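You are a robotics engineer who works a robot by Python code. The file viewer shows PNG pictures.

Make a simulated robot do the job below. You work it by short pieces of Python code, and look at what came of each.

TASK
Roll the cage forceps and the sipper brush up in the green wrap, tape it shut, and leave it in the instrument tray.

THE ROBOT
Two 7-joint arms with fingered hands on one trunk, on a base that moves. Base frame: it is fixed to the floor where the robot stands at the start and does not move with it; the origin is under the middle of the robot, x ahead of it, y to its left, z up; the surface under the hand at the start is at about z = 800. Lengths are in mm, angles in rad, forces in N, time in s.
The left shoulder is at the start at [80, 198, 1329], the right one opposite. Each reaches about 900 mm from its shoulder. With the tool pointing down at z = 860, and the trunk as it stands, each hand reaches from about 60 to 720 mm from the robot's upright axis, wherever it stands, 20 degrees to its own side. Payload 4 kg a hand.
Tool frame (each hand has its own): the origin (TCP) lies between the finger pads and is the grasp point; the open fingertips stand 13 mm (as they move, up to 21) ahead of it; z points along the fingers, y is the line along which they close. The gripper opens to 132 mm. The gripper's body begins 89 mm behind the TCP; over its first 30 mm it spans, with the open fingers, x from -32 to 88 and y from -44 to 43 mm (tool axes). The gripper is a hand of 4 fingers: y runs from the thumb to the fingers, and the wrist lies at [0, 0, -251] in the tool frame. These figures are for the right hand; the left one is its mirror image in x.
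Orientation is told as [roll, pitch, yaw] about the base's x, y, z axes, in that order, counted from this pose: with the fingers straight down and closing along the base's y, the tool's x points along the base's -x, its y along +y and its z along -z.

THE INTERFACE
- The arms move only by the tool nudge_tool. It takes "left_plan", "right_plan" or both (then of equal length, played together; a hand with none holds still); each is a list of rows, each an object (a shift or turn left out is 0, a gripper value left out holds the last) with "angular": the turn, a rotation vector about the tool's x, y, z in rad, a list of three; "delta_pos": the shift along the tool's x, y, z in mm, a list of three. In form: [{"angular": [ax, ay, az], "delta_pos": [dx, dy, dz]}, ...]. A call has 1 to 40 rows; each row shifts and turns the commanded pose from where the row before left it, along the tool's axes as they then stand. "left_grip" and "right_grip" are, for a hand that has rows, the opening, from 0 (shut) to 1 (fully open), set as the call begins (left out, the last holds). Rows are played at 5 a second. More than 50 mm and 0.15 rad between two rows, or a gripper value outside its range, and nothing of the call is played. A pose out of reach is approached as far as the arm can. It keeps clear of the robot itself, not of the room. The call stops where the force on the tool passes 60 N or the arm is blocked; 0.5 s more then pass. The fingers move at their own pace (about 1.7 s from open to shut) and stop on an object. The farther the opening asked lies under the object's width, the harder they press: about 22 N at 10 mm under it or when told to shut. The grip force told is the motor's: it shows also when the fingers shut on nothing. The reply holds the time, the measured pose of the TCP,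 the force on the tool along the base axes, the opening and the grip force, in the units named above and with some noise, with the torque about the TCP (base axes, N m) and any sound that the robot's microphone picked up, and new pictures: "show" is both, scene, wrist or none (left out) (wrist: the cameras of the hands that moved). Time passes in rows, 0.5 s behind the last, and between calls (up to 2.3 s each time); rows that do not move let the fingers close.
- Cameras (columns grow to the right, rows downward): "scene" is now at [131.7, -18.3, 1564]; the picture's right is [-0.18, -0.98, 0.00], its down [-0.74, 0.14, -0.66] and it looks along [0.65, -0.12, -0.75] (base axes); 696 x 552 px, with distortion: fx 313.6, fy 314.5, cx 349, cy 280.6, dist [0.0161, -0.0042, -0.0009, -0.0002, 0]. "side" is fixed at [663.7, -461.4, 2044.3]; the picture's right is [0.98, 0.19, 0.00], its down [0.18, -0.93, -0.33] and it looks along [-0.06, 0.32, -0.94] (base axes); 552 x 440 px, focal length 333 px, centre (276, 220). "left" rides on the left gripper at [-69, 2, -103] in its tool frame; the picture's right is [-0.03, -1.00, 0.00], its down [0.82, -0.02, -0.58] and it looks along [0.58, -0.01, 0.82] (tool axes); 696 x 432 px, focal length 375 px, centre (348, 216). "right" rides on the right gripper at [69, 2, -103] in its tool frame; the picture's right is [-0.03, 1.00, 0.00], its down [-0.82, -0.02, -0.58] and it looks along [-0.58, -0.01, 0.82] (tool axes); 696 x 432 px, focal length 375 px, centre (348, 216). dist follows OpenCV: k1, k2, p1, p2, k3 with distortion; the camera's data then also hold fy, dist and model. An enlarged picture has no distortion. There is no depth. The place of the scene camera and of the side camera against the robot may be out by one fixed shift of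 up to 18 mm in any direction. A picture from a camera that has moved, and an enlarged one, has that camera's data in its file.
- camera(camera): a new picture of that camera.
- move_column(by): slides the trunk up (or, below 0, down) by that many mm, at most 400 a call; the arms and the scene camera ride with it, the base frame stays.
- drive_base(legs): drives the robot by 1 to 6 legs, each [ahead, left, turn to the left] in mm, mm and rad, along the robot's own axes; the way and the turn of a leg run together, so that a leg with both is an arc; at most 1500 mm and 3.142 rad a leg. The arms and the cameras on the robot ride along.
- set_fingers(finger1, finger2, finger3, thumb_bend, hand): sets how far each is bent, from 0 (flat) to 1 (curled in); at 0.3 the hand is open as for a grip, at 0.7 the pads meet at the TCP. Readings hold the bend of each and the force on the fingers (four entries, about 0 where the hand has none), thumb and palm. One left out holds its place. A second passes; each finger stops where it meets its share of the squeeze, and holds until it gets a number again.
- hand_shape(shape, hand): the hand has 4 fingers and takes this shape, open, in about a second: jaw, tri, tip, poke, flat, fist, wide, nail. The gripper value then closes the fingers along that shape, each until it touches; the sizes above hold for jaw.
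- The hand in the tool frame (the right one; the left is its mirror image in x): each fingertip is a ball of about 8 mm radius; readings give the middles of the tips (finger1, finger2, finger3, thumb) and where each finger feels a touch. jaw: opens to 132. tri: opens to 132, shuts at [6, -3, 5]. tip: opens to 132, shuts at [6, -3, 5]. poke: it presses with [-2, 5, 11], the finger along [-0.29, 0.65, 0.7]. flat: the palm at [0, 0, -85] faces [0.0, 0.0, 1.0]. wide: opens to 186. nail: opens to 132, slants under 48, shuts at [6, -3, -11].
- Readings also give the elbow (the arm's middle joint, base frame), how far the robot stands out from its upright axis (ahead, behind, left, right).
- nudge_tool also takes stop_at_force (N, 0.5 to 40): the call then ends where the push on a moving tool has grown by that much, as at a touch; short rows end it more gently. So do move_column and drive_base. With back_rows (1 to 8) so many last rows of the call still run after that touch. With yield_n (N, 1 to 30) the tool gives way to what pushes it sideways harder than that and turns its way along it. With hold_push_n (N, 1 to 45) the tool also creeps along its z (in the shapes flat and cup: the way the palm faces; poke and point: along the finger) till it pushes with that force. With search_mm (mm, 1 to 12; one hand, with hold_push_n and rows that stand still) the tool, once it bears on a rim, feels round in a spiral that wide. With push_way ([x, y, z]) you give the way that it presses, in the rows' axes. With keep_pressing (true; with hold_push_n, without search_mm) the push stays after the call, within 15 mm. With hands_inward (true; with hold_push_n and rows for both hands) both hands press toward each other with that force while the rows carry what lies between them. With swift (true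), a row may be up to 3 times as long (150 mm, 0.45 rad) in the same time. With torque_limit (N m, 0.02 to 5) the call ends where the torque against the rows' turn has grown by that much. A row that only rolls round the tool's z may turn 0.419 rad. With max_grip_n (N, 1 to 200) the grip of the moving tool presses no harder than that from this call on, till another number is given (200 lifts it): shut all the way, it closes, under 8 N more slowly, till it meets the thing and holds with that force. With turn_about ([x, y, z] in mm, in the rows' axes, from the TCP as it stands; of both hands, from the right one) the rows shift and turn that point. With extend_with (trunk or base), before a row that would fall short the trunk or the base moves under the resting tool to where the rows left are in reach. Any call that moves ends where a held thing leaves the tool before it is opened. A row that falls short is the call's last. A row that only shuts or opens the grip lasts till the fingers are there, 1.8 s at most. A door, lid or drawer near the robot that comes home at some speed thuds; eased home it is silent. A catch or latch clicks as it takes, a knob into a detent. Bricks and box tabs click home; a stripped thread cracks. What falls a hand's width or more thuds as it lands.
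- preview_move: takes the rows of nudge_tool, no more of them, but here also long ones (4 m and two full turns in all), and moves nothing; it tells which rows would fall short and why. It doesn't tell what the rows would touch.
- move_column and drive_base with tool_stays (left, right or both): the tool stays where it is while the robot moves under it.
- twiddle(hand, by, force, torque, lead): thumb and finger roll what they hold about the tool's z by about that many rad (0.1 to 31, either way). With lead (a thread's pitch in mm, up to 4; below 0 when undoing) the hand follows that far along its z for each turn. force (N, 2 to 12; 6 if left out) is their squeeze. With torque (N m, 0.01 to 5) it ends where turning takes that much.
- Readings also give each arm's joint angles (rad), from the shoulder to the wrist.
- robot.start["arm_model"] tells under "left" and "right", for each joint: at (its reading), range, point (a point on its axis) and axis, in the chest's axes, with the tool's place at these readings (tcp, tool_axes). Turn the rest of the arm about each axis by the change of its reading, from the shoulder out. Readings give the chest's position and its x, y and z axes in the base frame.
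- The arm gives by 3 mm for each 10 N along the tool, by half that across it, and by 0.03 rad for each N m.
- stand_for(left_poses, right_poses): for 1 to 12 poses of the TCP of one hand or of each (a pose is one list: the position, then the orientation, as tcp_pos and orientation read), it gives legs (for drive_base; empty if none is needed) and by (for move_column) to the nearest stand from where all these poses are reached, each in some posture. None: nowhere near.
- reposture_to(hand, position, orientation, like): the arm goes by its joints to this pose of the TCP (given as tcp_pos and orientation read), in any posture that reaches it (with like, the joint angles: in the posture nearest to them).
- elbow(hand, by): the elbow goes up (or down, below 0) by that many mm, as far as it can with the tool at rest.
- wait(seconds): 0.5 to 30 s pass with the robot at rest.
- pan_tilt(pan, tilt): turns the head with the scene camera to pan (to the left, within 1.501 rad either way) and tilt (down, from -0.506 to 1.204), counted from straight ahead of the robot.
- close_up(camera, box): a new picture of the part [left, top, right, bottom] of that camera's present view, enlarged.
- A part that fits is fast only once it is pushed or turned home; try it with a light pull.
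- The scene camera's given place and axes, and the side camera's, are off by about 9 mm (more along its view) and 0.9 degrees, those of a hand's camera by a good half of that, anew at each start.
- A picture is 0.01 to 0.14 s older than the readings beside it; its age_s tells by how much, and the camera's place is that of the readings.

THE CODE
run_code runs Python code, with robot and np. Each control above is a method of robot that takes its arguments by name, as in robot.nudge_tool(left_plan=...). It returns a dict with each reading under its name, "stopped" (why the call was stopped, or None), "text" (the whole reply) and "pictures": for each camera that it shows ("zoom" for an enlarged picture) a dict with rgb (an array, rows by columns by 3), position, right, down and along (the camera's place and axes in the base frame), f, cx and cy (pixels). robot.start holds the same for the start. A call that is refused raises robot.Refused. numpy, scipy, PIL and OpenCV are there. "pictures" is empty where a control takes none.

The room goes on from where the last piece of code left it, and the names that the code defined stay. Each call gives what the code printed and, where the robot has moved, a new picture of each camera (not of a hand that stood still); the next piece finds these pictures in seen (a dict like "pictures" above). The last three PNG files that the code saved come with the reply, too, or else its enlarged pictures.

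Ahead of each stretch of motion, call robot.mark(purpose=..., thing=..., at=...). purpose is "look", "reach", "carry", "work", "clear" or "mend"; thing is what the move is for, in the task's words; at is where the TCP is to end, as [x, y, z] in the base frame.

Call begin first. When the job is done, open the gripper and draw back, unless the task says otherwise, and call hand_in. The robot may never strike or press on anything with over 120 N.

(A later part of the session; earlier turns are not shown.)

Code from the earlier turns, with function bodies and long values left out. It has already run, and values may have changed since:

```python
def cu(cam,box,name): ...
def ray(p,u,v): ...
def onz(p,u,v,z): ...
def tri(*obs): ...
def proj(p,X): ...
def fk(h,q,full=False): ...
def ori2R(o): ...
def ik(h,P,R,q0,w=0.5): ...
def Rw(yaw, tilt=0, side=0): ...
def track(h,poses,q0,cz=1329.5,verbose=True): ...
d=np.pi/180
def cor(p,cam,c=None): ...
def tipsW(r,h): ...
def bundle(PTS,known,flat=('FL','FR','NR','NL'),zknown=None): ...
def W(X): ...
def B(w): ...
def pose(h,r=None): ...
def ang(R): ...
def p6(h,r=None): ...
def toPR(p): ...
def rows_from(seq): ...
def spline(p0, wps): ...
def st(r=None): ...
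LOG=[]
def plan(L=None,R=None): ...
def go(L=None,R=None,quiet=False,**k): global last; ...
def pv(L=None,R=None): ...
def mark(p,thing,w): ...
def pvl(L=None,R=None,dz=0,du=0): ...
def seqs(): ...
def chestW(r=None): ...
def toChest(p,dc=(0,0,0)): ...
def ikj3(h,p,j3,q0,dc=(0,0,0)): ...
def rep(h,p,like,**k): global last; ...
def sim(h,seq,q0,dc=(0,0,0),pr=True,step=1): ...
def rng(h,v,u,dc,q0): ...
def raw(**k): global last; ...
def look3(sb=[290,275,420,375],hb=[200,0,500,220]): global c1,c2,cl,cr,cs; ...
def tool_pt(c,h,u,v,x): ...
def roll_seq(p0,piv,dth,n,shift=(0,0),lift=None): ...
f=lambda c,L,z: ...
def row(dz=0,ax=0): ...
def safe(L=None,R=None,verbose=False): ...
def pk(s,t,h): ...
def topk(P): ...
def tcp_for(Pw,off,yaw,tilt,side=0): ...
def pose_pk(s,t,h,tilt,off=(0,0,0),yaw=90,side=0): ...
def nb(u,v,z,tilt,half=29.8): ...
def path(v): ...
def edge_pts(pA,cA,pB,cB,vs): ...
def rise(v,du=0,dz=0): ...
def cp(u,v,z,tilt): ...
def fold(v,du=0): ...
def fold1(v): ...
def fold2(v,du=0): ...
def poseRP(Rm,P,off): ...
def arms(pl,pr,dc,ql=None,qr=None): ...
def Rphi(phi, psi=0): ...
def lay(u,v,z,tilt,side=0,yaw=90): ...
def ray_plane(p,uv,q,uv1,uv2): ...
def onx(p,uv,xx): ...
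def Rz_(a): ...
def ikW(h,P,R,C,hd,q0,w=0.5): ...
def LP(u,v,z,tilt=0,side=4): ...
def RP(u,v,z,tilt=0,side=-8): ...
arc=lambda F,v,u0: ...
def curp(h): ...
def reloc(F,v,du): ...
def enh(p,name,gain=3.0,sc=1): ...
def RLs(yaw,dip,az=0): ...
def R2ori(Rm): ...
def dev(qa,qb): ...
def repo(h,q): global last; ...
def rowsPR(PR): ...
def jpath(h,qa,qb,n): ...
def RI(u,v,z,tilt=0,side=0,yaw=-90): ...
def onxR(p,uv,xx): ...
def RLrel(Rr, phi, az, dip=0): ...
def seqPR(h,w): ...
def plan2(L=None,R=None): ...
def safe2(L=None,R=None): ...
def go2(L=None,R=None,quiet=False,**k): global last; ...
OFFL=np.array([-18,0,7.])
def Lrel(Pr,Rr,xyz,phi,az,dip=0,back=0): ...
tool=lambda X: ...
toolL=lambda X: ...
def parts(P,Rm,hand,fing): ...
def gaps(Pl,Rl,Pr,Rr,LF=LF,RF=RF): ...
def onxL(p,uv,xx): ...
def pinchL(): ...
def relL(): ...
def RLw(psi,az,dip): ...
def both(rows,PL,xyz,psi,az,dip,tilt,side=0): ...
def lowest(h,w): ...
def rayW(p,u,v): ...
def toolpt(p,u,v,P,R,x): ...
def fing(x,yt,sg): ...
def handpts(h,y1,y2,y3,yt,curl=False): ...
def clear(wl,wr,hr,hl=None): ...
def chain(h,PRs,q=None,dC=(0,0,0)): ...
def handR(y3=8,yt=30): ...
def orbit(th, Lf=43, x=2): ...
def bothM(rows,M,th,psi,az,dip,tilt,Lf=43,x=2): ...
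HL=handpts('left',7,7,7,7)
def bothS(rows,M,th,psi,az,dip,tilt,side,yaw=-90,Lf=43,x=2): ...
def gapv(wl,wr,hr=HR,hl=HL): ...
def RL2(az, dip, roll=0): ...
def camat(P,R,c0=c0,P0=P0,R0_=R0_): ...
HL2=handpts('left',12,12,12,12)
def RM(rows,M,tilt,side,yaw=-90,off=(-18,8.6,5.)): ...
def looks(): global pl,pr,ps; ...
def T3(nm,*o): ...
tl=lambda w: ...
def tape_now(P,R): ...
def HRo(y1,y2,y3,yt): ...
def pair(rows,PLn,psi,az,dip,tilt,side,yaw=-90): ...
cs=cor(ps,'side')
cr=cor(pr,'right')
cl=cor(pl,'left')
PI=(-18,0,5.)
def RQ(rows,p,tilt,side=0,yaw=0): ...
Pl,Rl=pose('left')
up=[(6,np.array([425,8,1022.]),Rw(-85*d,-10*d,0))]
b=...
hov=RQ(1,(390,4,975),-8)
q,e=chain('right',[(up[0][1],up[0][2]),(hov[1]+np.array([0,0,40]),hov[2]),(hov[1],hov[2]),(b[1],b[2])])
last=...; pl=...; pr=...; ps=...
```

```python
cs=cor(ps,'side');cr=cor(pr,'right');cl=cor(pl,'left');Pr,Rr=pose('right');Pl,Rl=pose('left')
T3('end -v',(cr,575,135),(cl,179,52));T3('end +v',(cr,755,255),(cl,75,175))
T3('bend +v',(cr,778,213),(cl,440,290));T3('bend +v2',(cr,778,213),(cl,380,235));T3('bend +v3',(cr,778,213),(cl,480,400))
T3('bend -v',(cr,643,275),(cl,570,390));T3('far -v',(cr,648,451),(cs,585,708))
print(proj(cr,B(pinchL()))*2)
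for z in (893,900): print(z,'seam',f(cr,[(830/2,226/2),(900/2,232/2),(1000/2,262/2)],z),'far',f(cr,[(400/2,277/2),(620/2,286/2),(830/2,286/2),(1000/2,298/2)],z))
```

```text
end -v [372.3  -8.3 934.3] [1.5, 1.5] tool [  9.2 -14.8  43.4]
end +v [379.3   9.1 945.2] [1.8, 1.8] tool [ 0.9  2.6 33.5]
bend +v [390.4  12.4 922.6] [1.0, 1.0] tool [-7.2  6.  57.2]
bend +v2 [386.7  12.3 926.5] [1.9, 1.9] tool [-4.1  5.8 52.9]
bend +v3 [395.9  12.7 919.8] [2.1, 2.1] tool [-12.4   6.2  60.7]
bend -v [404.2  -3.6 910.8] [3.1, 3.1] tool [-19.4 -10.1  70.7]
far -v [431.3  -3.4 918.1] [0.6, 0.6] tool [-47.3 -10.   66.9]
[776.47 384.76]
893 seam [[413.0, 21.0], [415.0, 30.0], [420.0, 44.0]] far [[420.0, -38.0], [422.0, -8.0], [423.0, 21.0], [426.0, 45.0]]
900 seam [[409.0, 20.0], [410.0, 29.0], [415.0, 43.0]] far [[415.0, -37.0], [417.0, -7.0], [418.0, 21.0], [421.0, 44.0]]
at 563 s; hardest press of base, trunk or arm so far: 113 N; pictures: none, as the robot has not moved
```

```python
Rw_=[RQ(5,(395,3,932),-7),RQ(5,(395,3.5,910),-7),RQ(7,(395,3.5,897),-7)]
print([float(np.round(gapv((0,Pl,Rl),(0,)+y,HRo(41,7,7,41),HL))[0]) for y in seqPR('right',Rw_)])
def looks():
    global pl,pr,ps
    pl=cu('left',[200,0,520,220],'zl');enh(pl,'zl',2.2,2)
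    ps=cu('side',[270,185,330,233],'zs');enh(ps,'zs',1.8,2)
    pr=cu('right',[250,130,470,300],'zr');enh(pr,'zr',2.4,2)
if safe2(None,Rw_):
    mark('work','tape',Rw_[-1][1]);go2(None,Rw_,stop_at_force=6)
    print(last['right_fingertips'],last.get('right_touch'),last.get('left_touch'));looks()
```

```text
[23.0, 18.0, 14.0, 11.0, 9.0, 8.0, 8.0, 8.0, 8.0, 8.0, 9.0, 9.0, 9.0, 10.0, 10.0, 10.0, 10.0, 10.0]
right err 0.0 J3y 239 [-0.52 -0.53  1.1   1.2   2.39  2.05  1.4 ]
t 567.2 stopped None
l [440.32  15.91 920.7  151.66  19.05 -66.67] F [-0.3  -1.22  0.5 ] w 0.0 g 12.6 ff [0.0, 0.0, 0.1, 0.0, 0.0, 0.0]
   tips [[421.3, 11.3, 921.7], [455.9, 4.7, 925.1], [457.7, 7.7, 915.8], [423.4, 16.5, 910.5]] tz 6.4
r [375.91   4.12 902.2    0.17  -7.33  -0.09] F [-0.63  0.04  6.1 ] w 66.6 g 0.1 ff [0.1, 0.0, 0.0, 0.0, 0.0, 0.0]
   tips [[358.2, 45.5, 895.3], [394.1, 10.5, 899.7], [394.5, -3.0, 899.6], [358.4, -36.3, 895.6]] tz 4.7
["right joints allow a turn about the tool's z of: [1.745, -4.538]", 'hardest press of base, trunk or arm so far: 113 N', 'stops so far: 6']
[[18.3, 41.4, 4.5], [-17.7, 6.3, 4.8], [-18.1, -7.2, 5.0], [18.3, -40.4, 4.4]] None None
at 567 s; hardest press of base, trunk or arm so far: 113 N; pictures: scene, right, side, zl.png, zs.png, zr.png
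```

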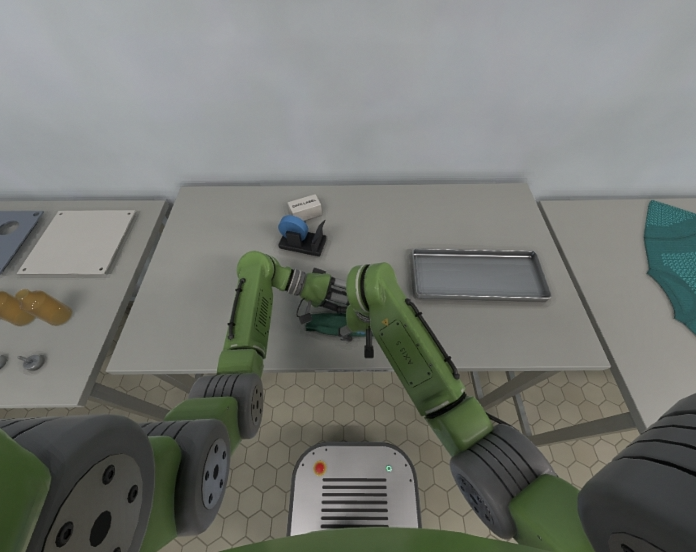

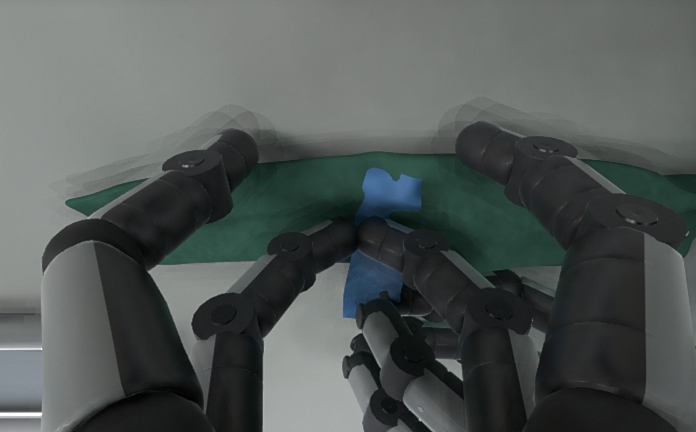

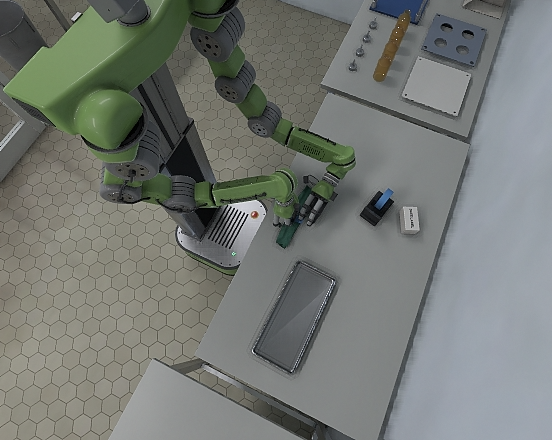

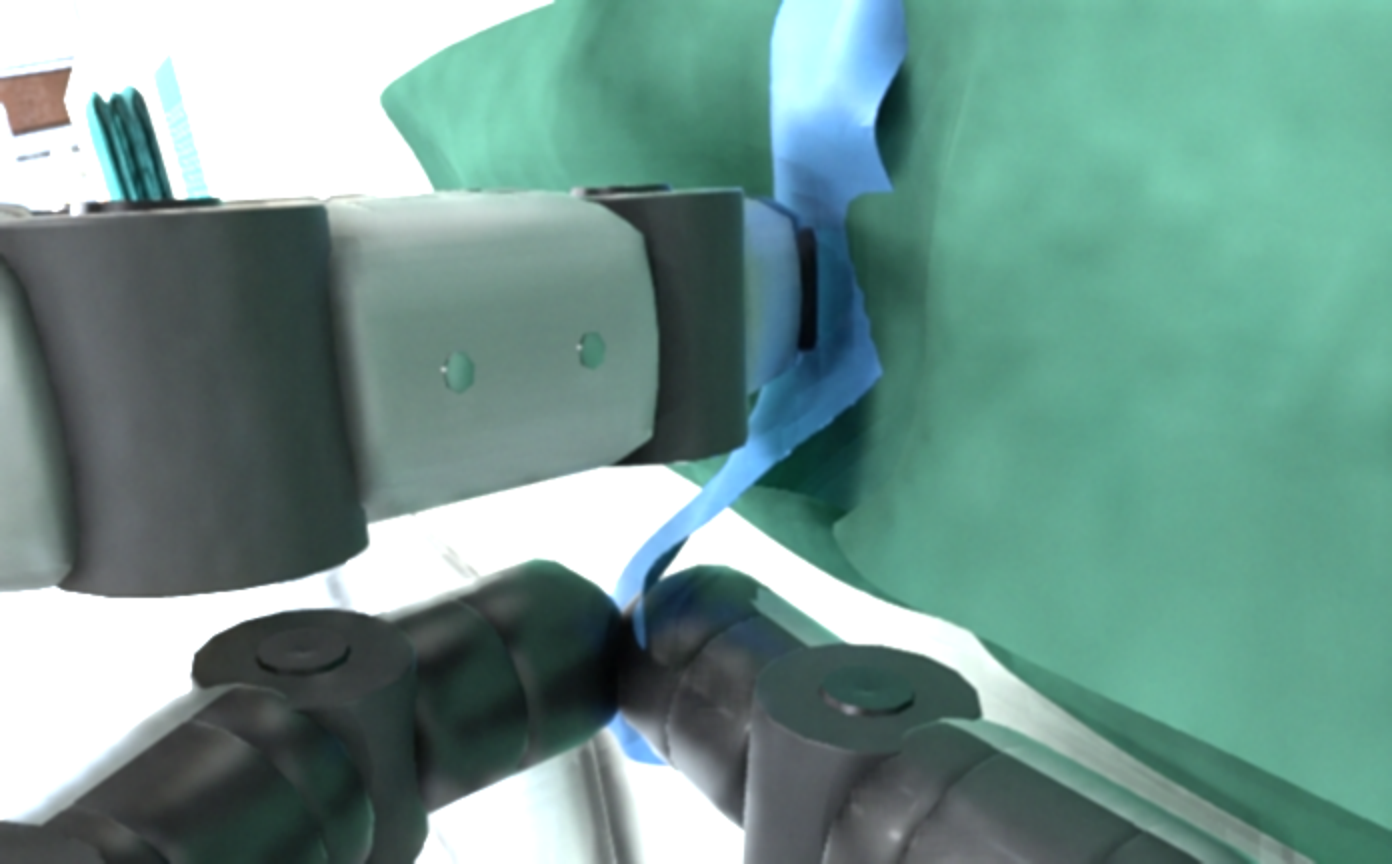

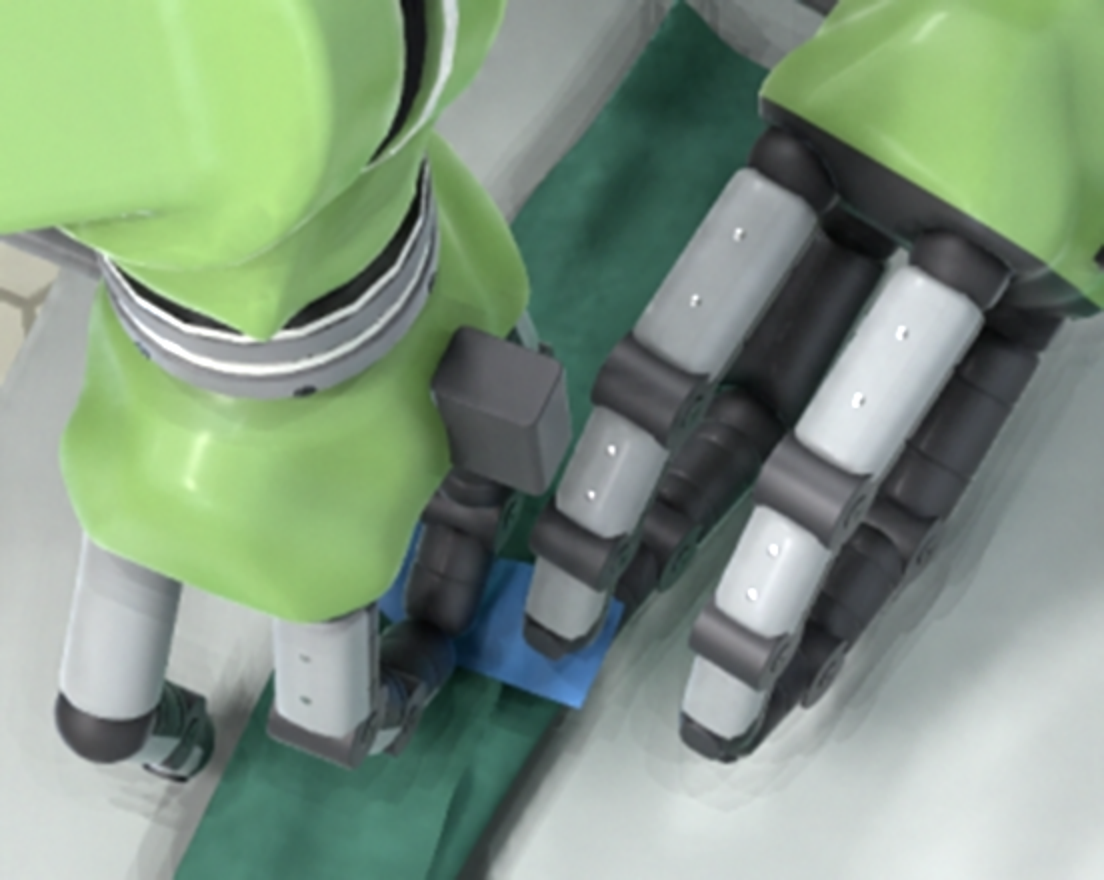

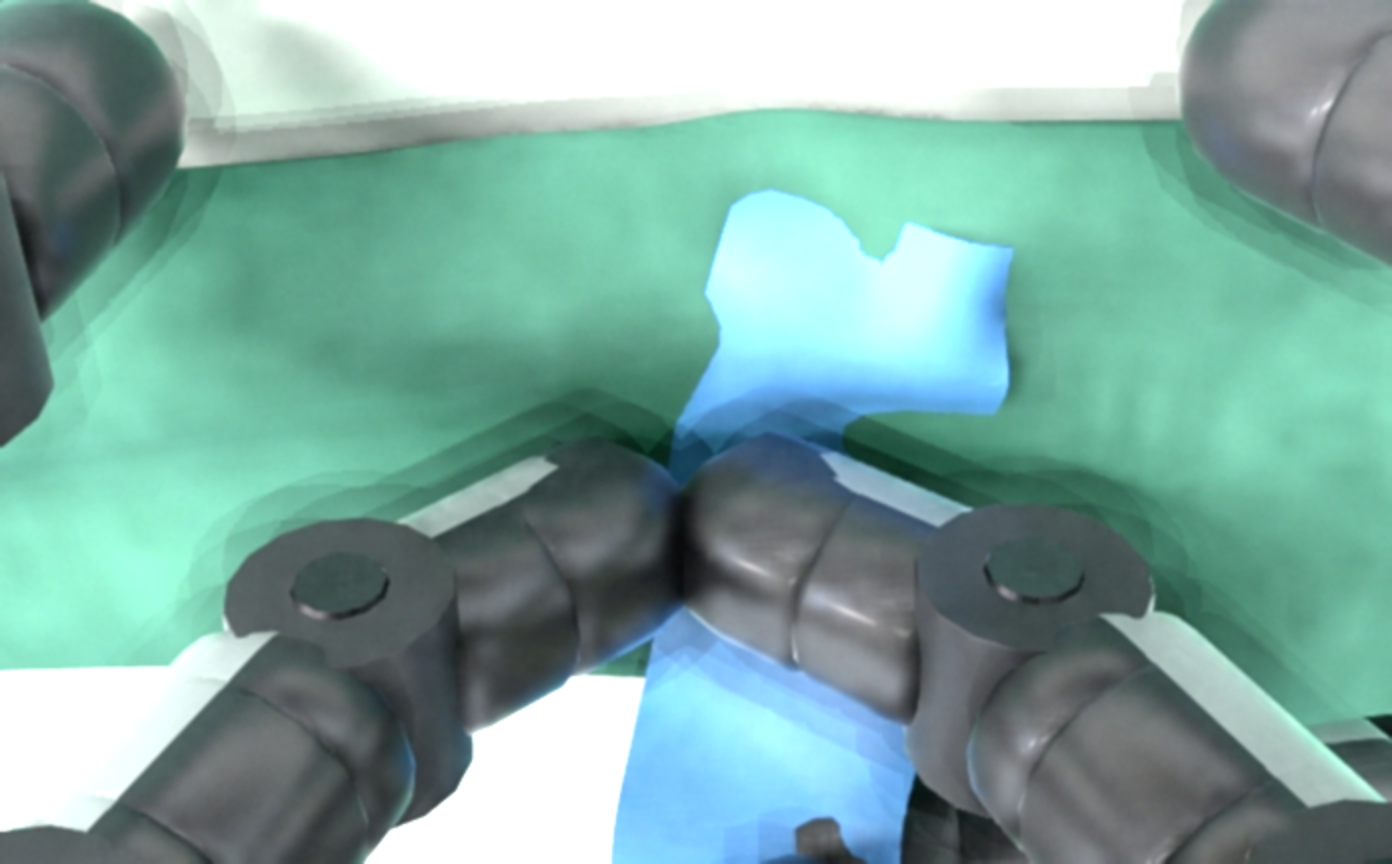

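```python
Pl,Rl=pose('left')
Lw=[(3,Pl+np.array([0.5,0,0.5]),Rl),(8,Pl+np.array([20,1,-1]),Rl)]
if safe2(Lw,None):
    mark('clear','tape',Lw[-1][1]);go2(Lw,None,left_grip=0.07,stop_at_force=4)
    looks()
```

```text
left err 0.0 J3y 199 [ 0.05  0.28  0.15  1.01  1.87 -2.09 -1.19]
t 570.5 stopped None
l [460.32  16.91 920.   151.59  19.07 -66.73] F [-0.11  0.8  -0.4 ] w 9.7 g 0.1 ff [0.0, 0.1, 0.0, 0.1, 0.0, 0.0]
   tips [[440.9, 11.6, 927.2], [474.7, 4.8, 931.4], [479.6, 12.8, 909.1], [443.8, 19.4, 903.8]] tz 5.2
r [375.93   4.02 902.2    0.17  -7.33  -0.09] F [-0.14 -0.66  5.3 ] w 66.6 g 0.1 ff [0.0, 0.0, 0.1, 0.1, 0.1, 0.0]
   tips [[358.2, 45.4, 895.3], [394.1, 10.4, 899.7], [394.5, -3.1, 899.6], [358.5, -36.4, 895.6]] tz 4.7
["left joints allow a turn about the tool's z of: [1.745, -4.538]", 'hardest press of base, trunk or arm so far: 113 N', 'stops so far: 6']
at 570 s; hardest press of base, trunk or arm so far: 113 N; pictures: scene, left, side, zl.png, zs.png, zr.png
```

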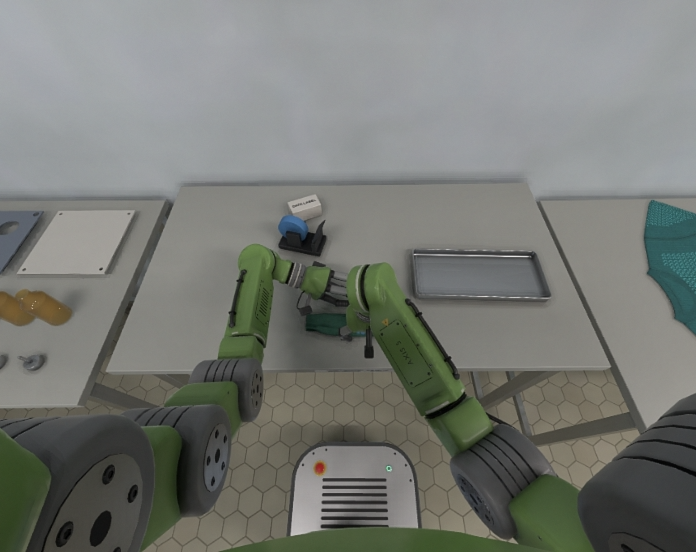

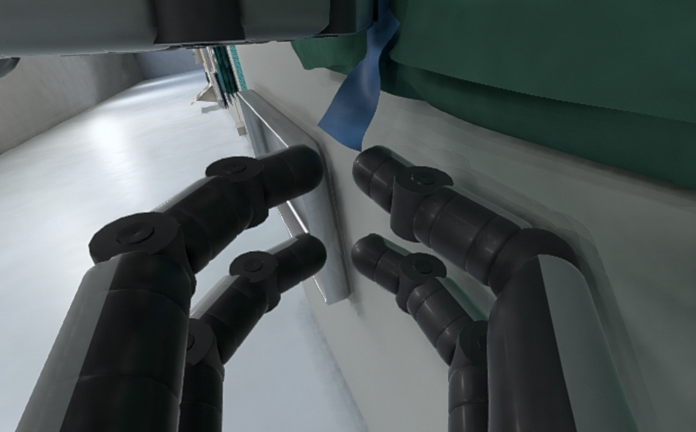

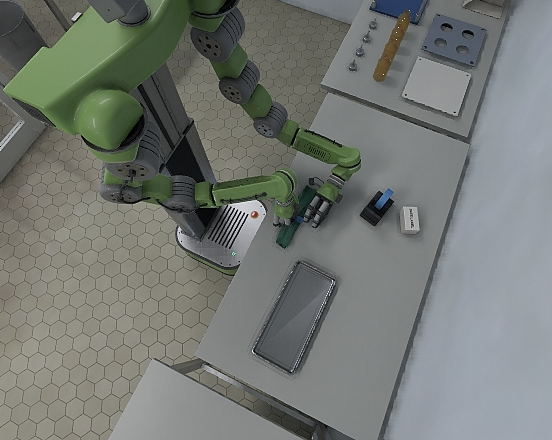

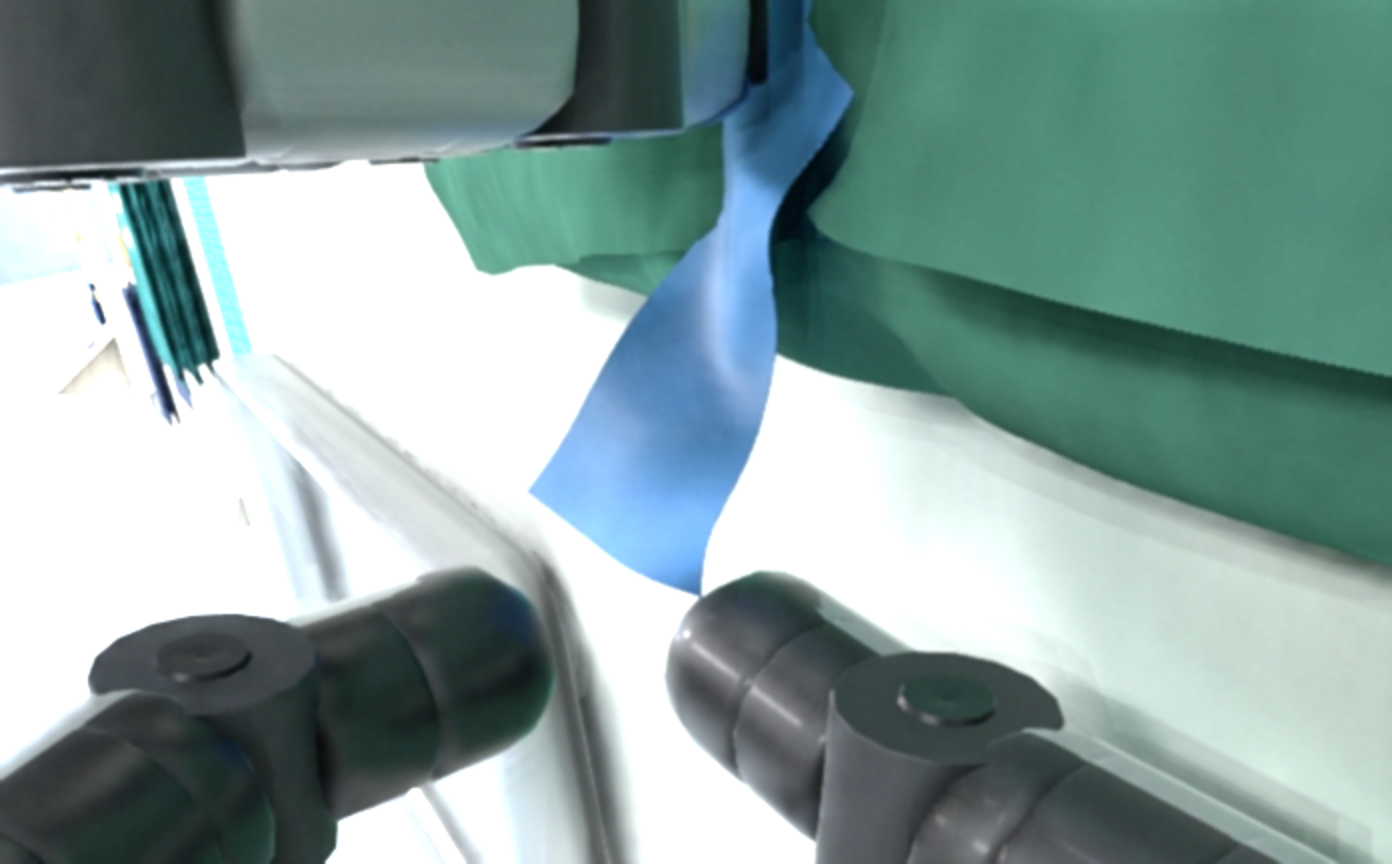

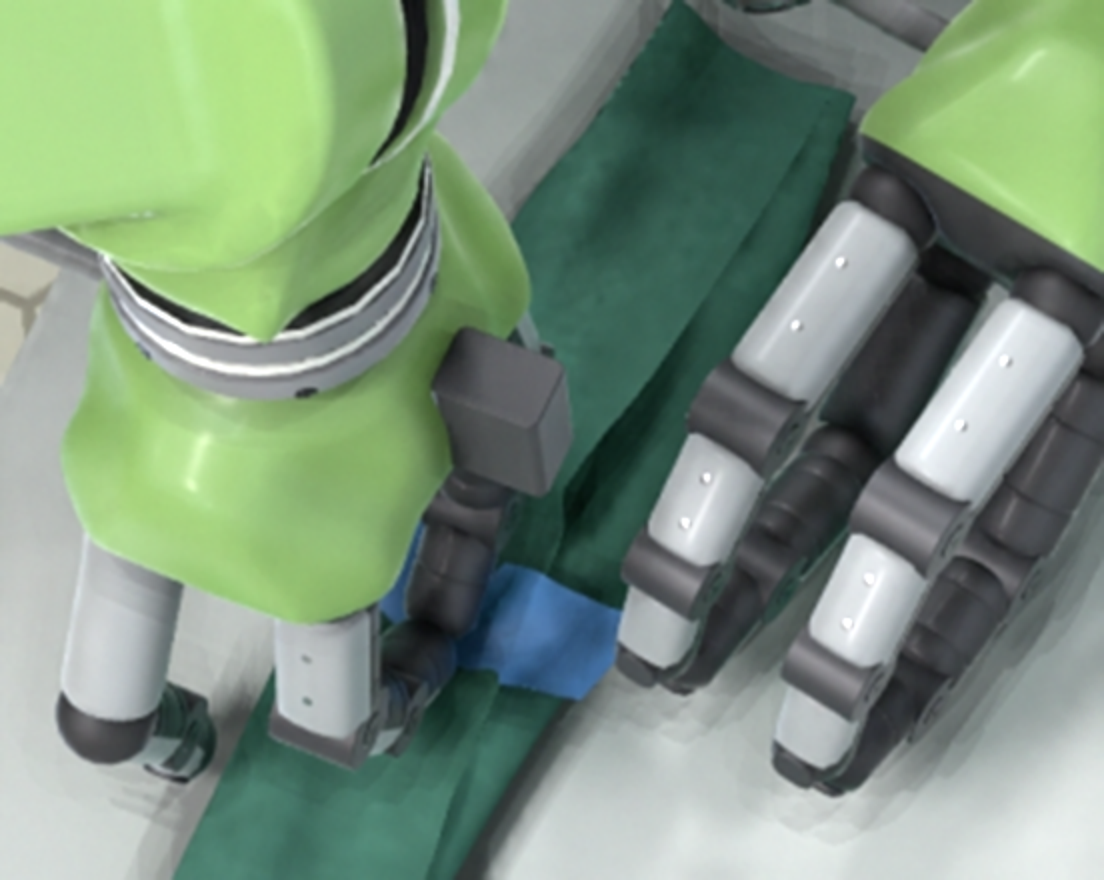

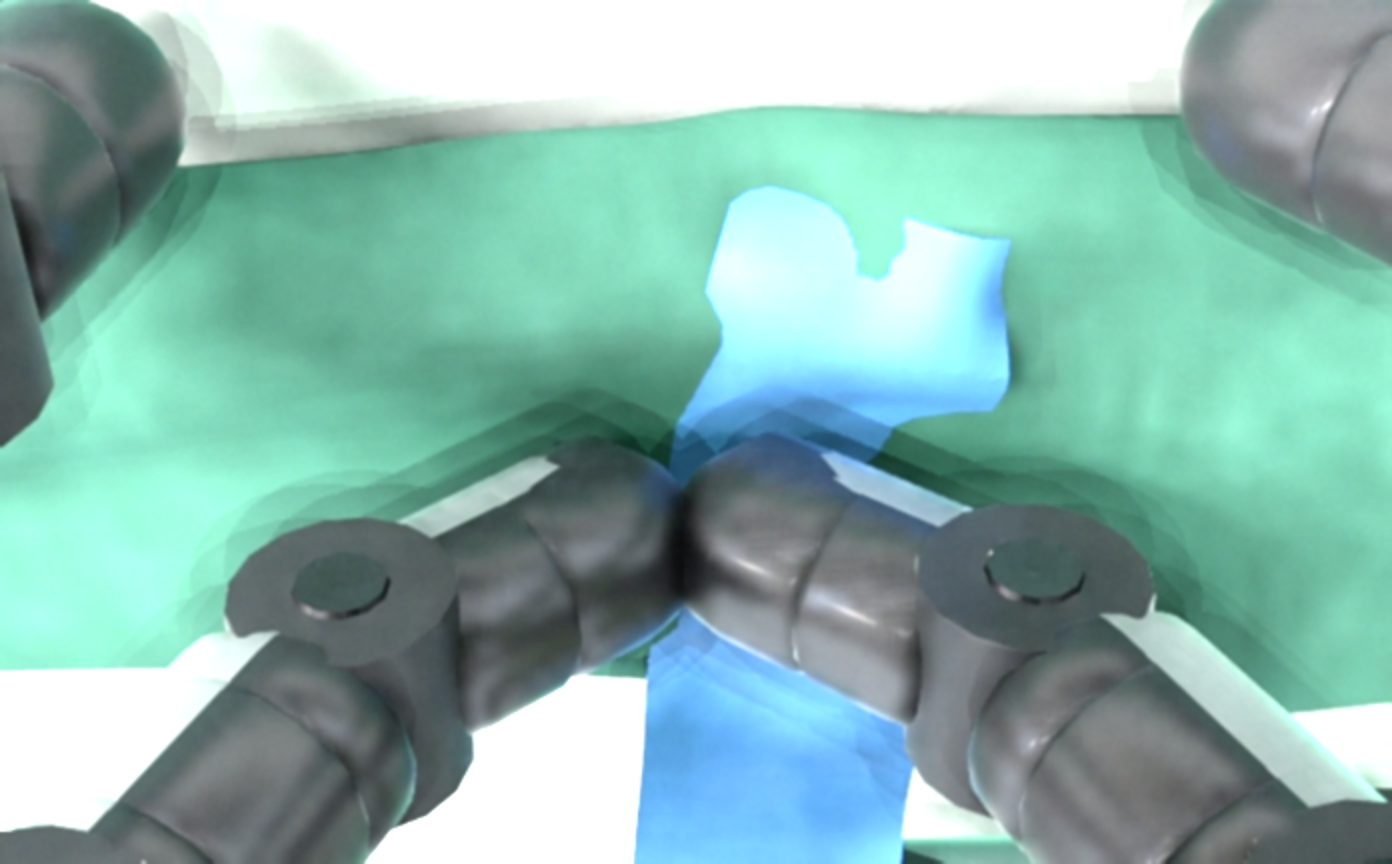

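```python
Pl,Rl=pose('left');Pr,Rr=pose('right')
Lw=[(4,Pl+np.array([16,3,2]),Rl),(4,Pl+np.array([24,40,16]),RLw(258,-8,23)),(9,np.array([430,135,955.]),RL2(-3,27))]
print([np.round(gapv((0,P,R),(0,Pr,Rr),HRo(41,7,7,41),HL2)).tolist() for P,R in seqPR('left',Lw)],lowest('left',Lw))
def looks():
    global pl,pr,ps
    pl=cu('left',[270,50,430,170],'zl');enh(pl,'zl',2.4,2)
    ps=cu('side',[275,192,325,232],'zs');enh(ps,'zs',1.8,2)
    pr=cu('right',[250,130,470,330],'zr');enh(pr,'zr',2.0,2)
if safe2(Lw,None):
    mark('clear','tape',Lw[-1][1]);go2(Lw,None)
    looks()
```

```text
[[30.0, 890.0, 16.0], [35.0, 890.0, 20.0], [39.0, 890.0, 24.0], [43.0, 891.0, 28.0], [46.0, 892.0, 31.0], [50.0, 895.0, 33.0], [54.0, 899.0, 36.0], [57.0, 903.0, 39.0], [60.0, 905.0, 41.0], [60.0, 907.0, 43.0], [60.0, 909.0, 45.0], [60.0, 911.0, 47.0], [61.0, 914.0, 44.0], [62.0, 918.0, 40.0], [63.0, 921.0, 37.0], [65.0, 923.0, 35.0], [68.0, 926.0, 34.0], [72.0, 928.0, 33.0]] [ 988.  988.  988.  989.  990.  993.  997. 1003. 1007. 1010. 1013. 1016. 1020. 1023. 1027. 1031. 1034. 1037.]
left err 0.0 J3y 194 [ 0.32 -0.08  0.67  0.99  2.03 -2.46  0.79]
every row is in reach
left fingertips at the last pose, as now bent (base frame): [[709.0, 60.0, 968.0], [713.0, 76.0, 936.0], [690.0, 83.0, 936.0], [685.0, 67.0, 969.0]] 0.15153615326860753
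at 570 s; hardest press of base, trunk or arm so far: 113 N; pictures: scene, side
```

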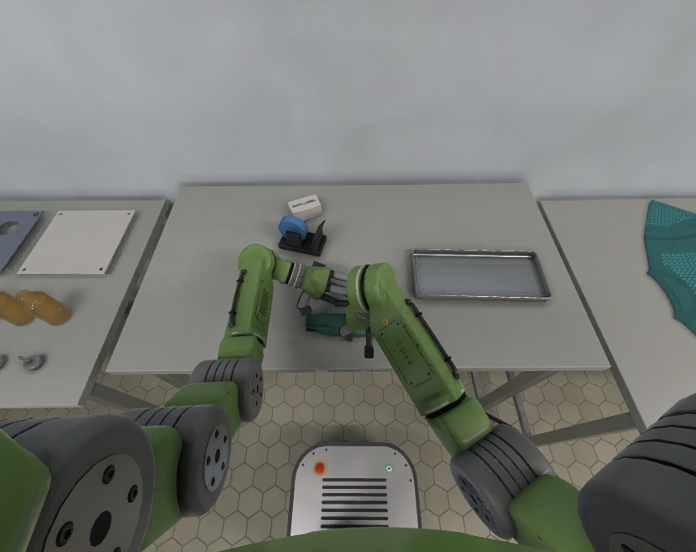

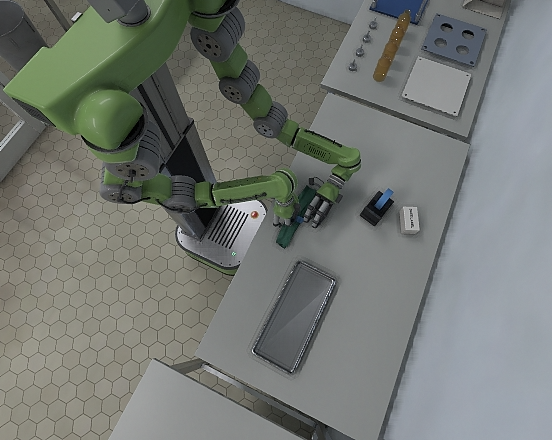

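```python
Lw=[(4,Pl+np.array([16,3,2]),Rl),(4,Pl+np.array([24,40,16]),RLw(258,-8,23)),(10,np.array([452,135,952.]),RL2(-12,24))]
if safe2(Lw,None):
    mark('clear','tape',Lw[-1][1]);go2(Lw,None)
    looks()
```

```text
left err 0.0 J3y 200 [ 0.28  0.18  0.6   0.66  2.09 -2.56  0.69]
t 574.6 stopped None
l [ 452.63  135.94  951.5  -117.47   25.37  -63.45] F [ 0.44 -0.5  -1.2 ] w 8.5 g 0.1 ff [0.0, 0.0, 0.0, 0.1, 0.0, 0.0]
   tips [[462.3, 122.5, 965.1], [464.8, 136.0, 933.2], [441.1, 140.8, 932.8], [437.6, 125.4, 967.3]] tz 5.2
r [375.88   4.22 902.2    0.17  -7.33  -0.09] F [-1.2  -0.93  5.9 ] w 66.6 g 0.0 ff [0.0, 0.0, 0.1, 0.0, 0.0, 0.0]
   tips [[358.2, 45.6, 895.3], [394.0, 10.6, 899.7], [394.5, -2.9, 899.6], [358.4, -36.2, 895.6]] tz 4.7
["left joints allow a turn about the tool's z of: [3.84, -2.618]", 'hardest press of base, trunk or arm so far: 113 N', 'stops so far: 6']
at 575 s; hardest press of base, trunk or arm so far: 113 N; pictures: scene, left, side, zl.png, zs.png, zr.png
```

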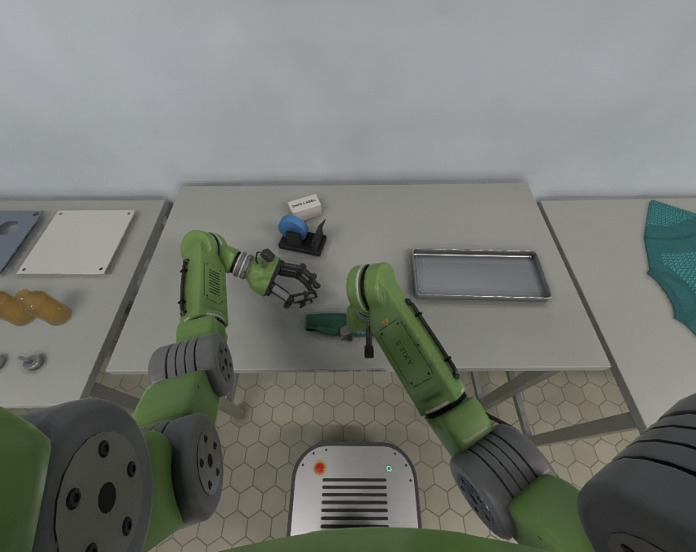

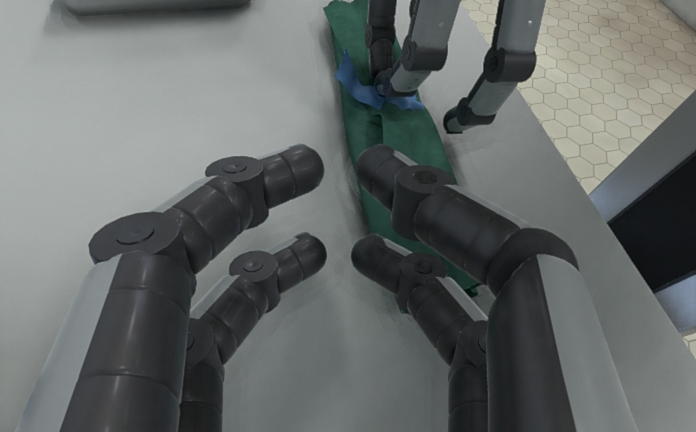

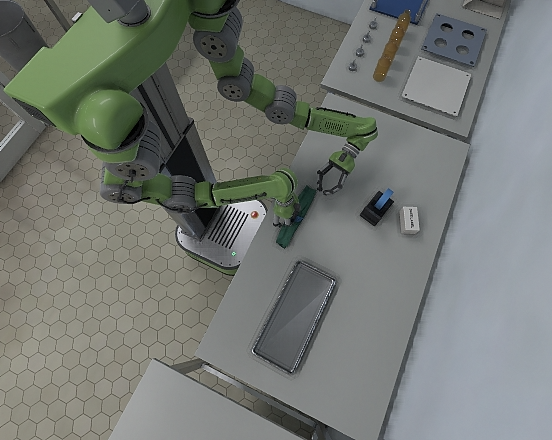

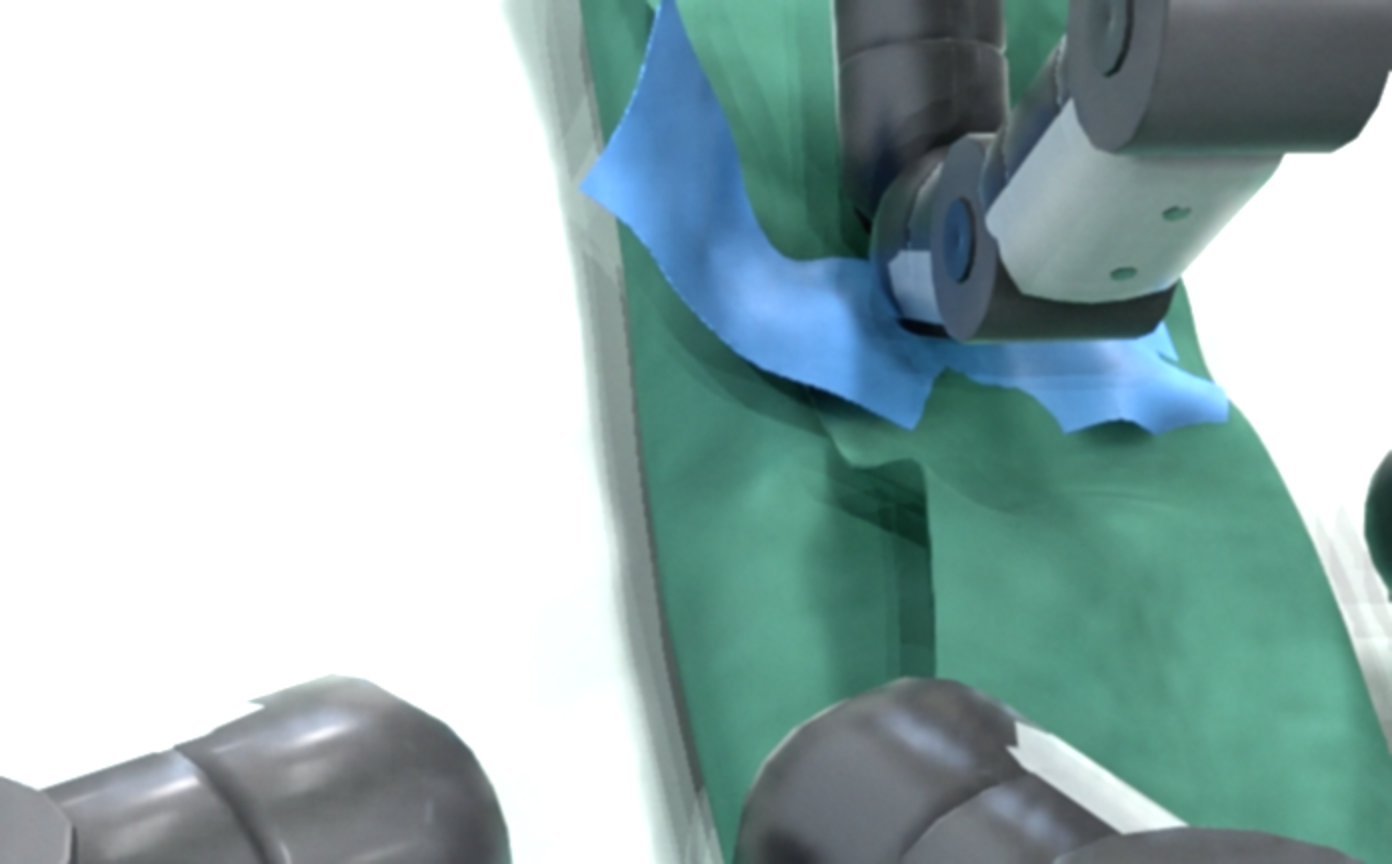

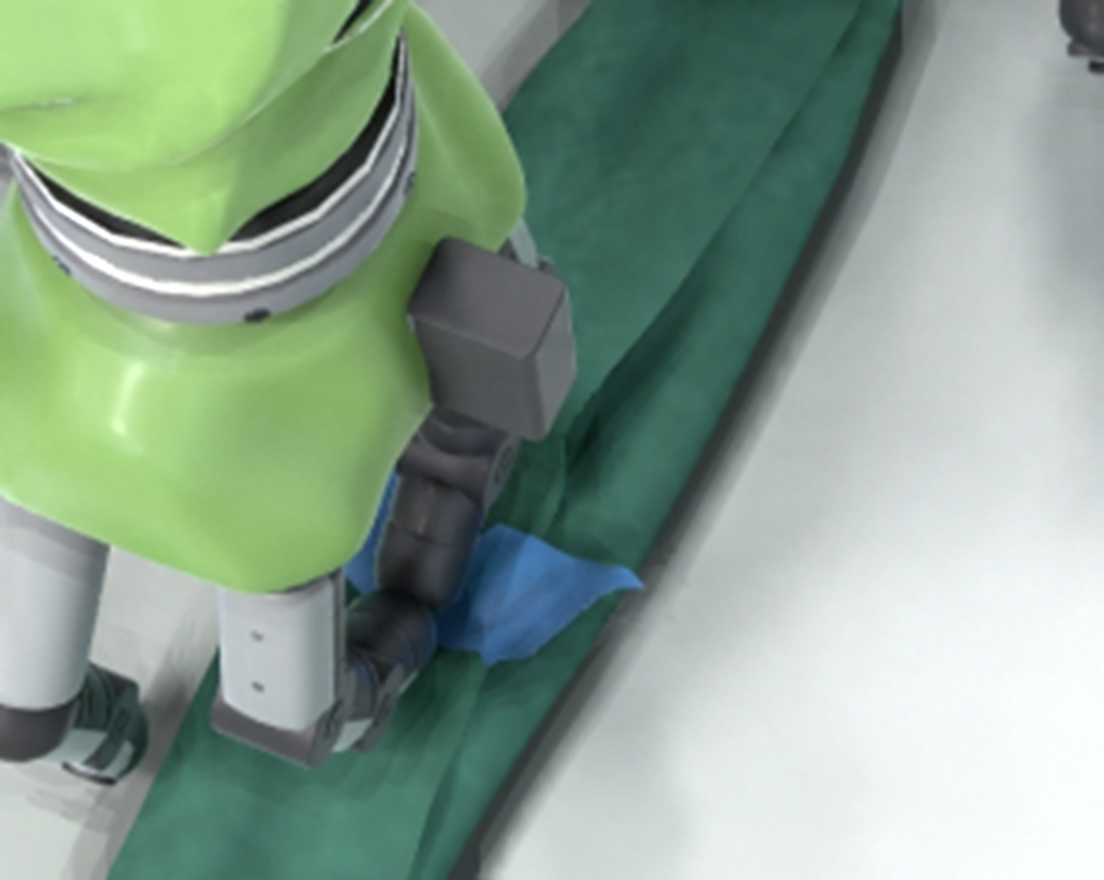

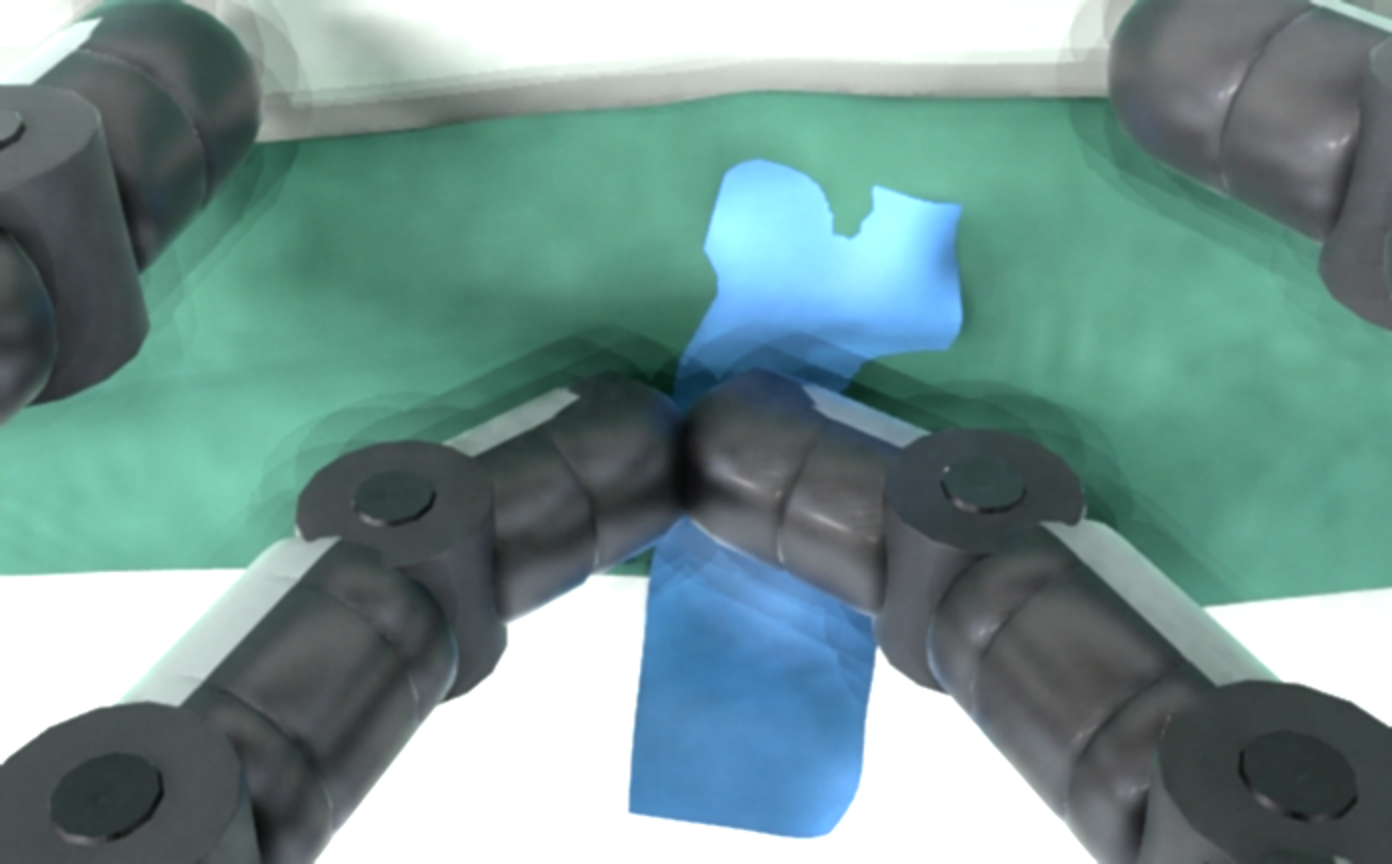

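```python
Rw_=[RQ(3,(395,6,908),-2),RQ(4,(404,11,909),10),RQ(6,(405.5,11.5,898),11)]
if safe2(None,Rw_):
    mark('work','tape',Rw_[-1][1]);go2(None,Rw_,stop_at_force=8)
    print(last['right_fingertips']);looks()
```

```text
right err 0.0 J3y 212 [-0.43 -0.21  1.15  0.75  2.34  2.36  1.14]
t 578.1 stopped stopped in row 13 (right hand): the force on the tool changed by as much as was asked; the commanded pose now lies on the row's line, as far along as the tool got
l [ 452.92  136.02  951.2  -117.83   25.57  -63.34] F [-0.75 -0.3  -0.4 ] w 8.5 g 0.0 ff [0.0, 0.0, 0.0, 0.0, 0.0, 0.1]
   tips [[462.5, 122.5, 964.8], [465.1, 136.1, 932.9], [441.4, 141.0, 932.4], [437.8, 125.5, 967.0]] tz 5.2
r [389.92  11.4  910.     0.17  11.17  -0.09] F [-0.01  0.82  2.3 ] w 66.6 g 0.0 ff [0.0, 0.1, 0.0, 0.1, 0.0, 0.0]
   tips [[371.0, 52.7, 909.1], [406.3, 17.7, 901.9], [406.1, 6.8, 903.5], [371.2, -29.1, 909.3]] tz 4.2
["right joints allow a turn about the tool's z of: [2.269, -4.363]", 'hardest press of base, trunk or arm so far: 113 N', 'stops so far: 6', "stopped in row 13 (right hand): the force on the tool changed by as much as was asked; the commanded pose now lies on the row's line, as far along as the tool got"]
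[[18.3, 41.4, 4.5], [-17.7, 6.3, 4.8], [-17.1, -4.6, 3.3], [18.3, -40.4, 4.4]]
at 578 s; hardest press of base, trunk or arm so far: 113 N; pictures: scene, right, side, zl.png, zs.png, zr.png
```

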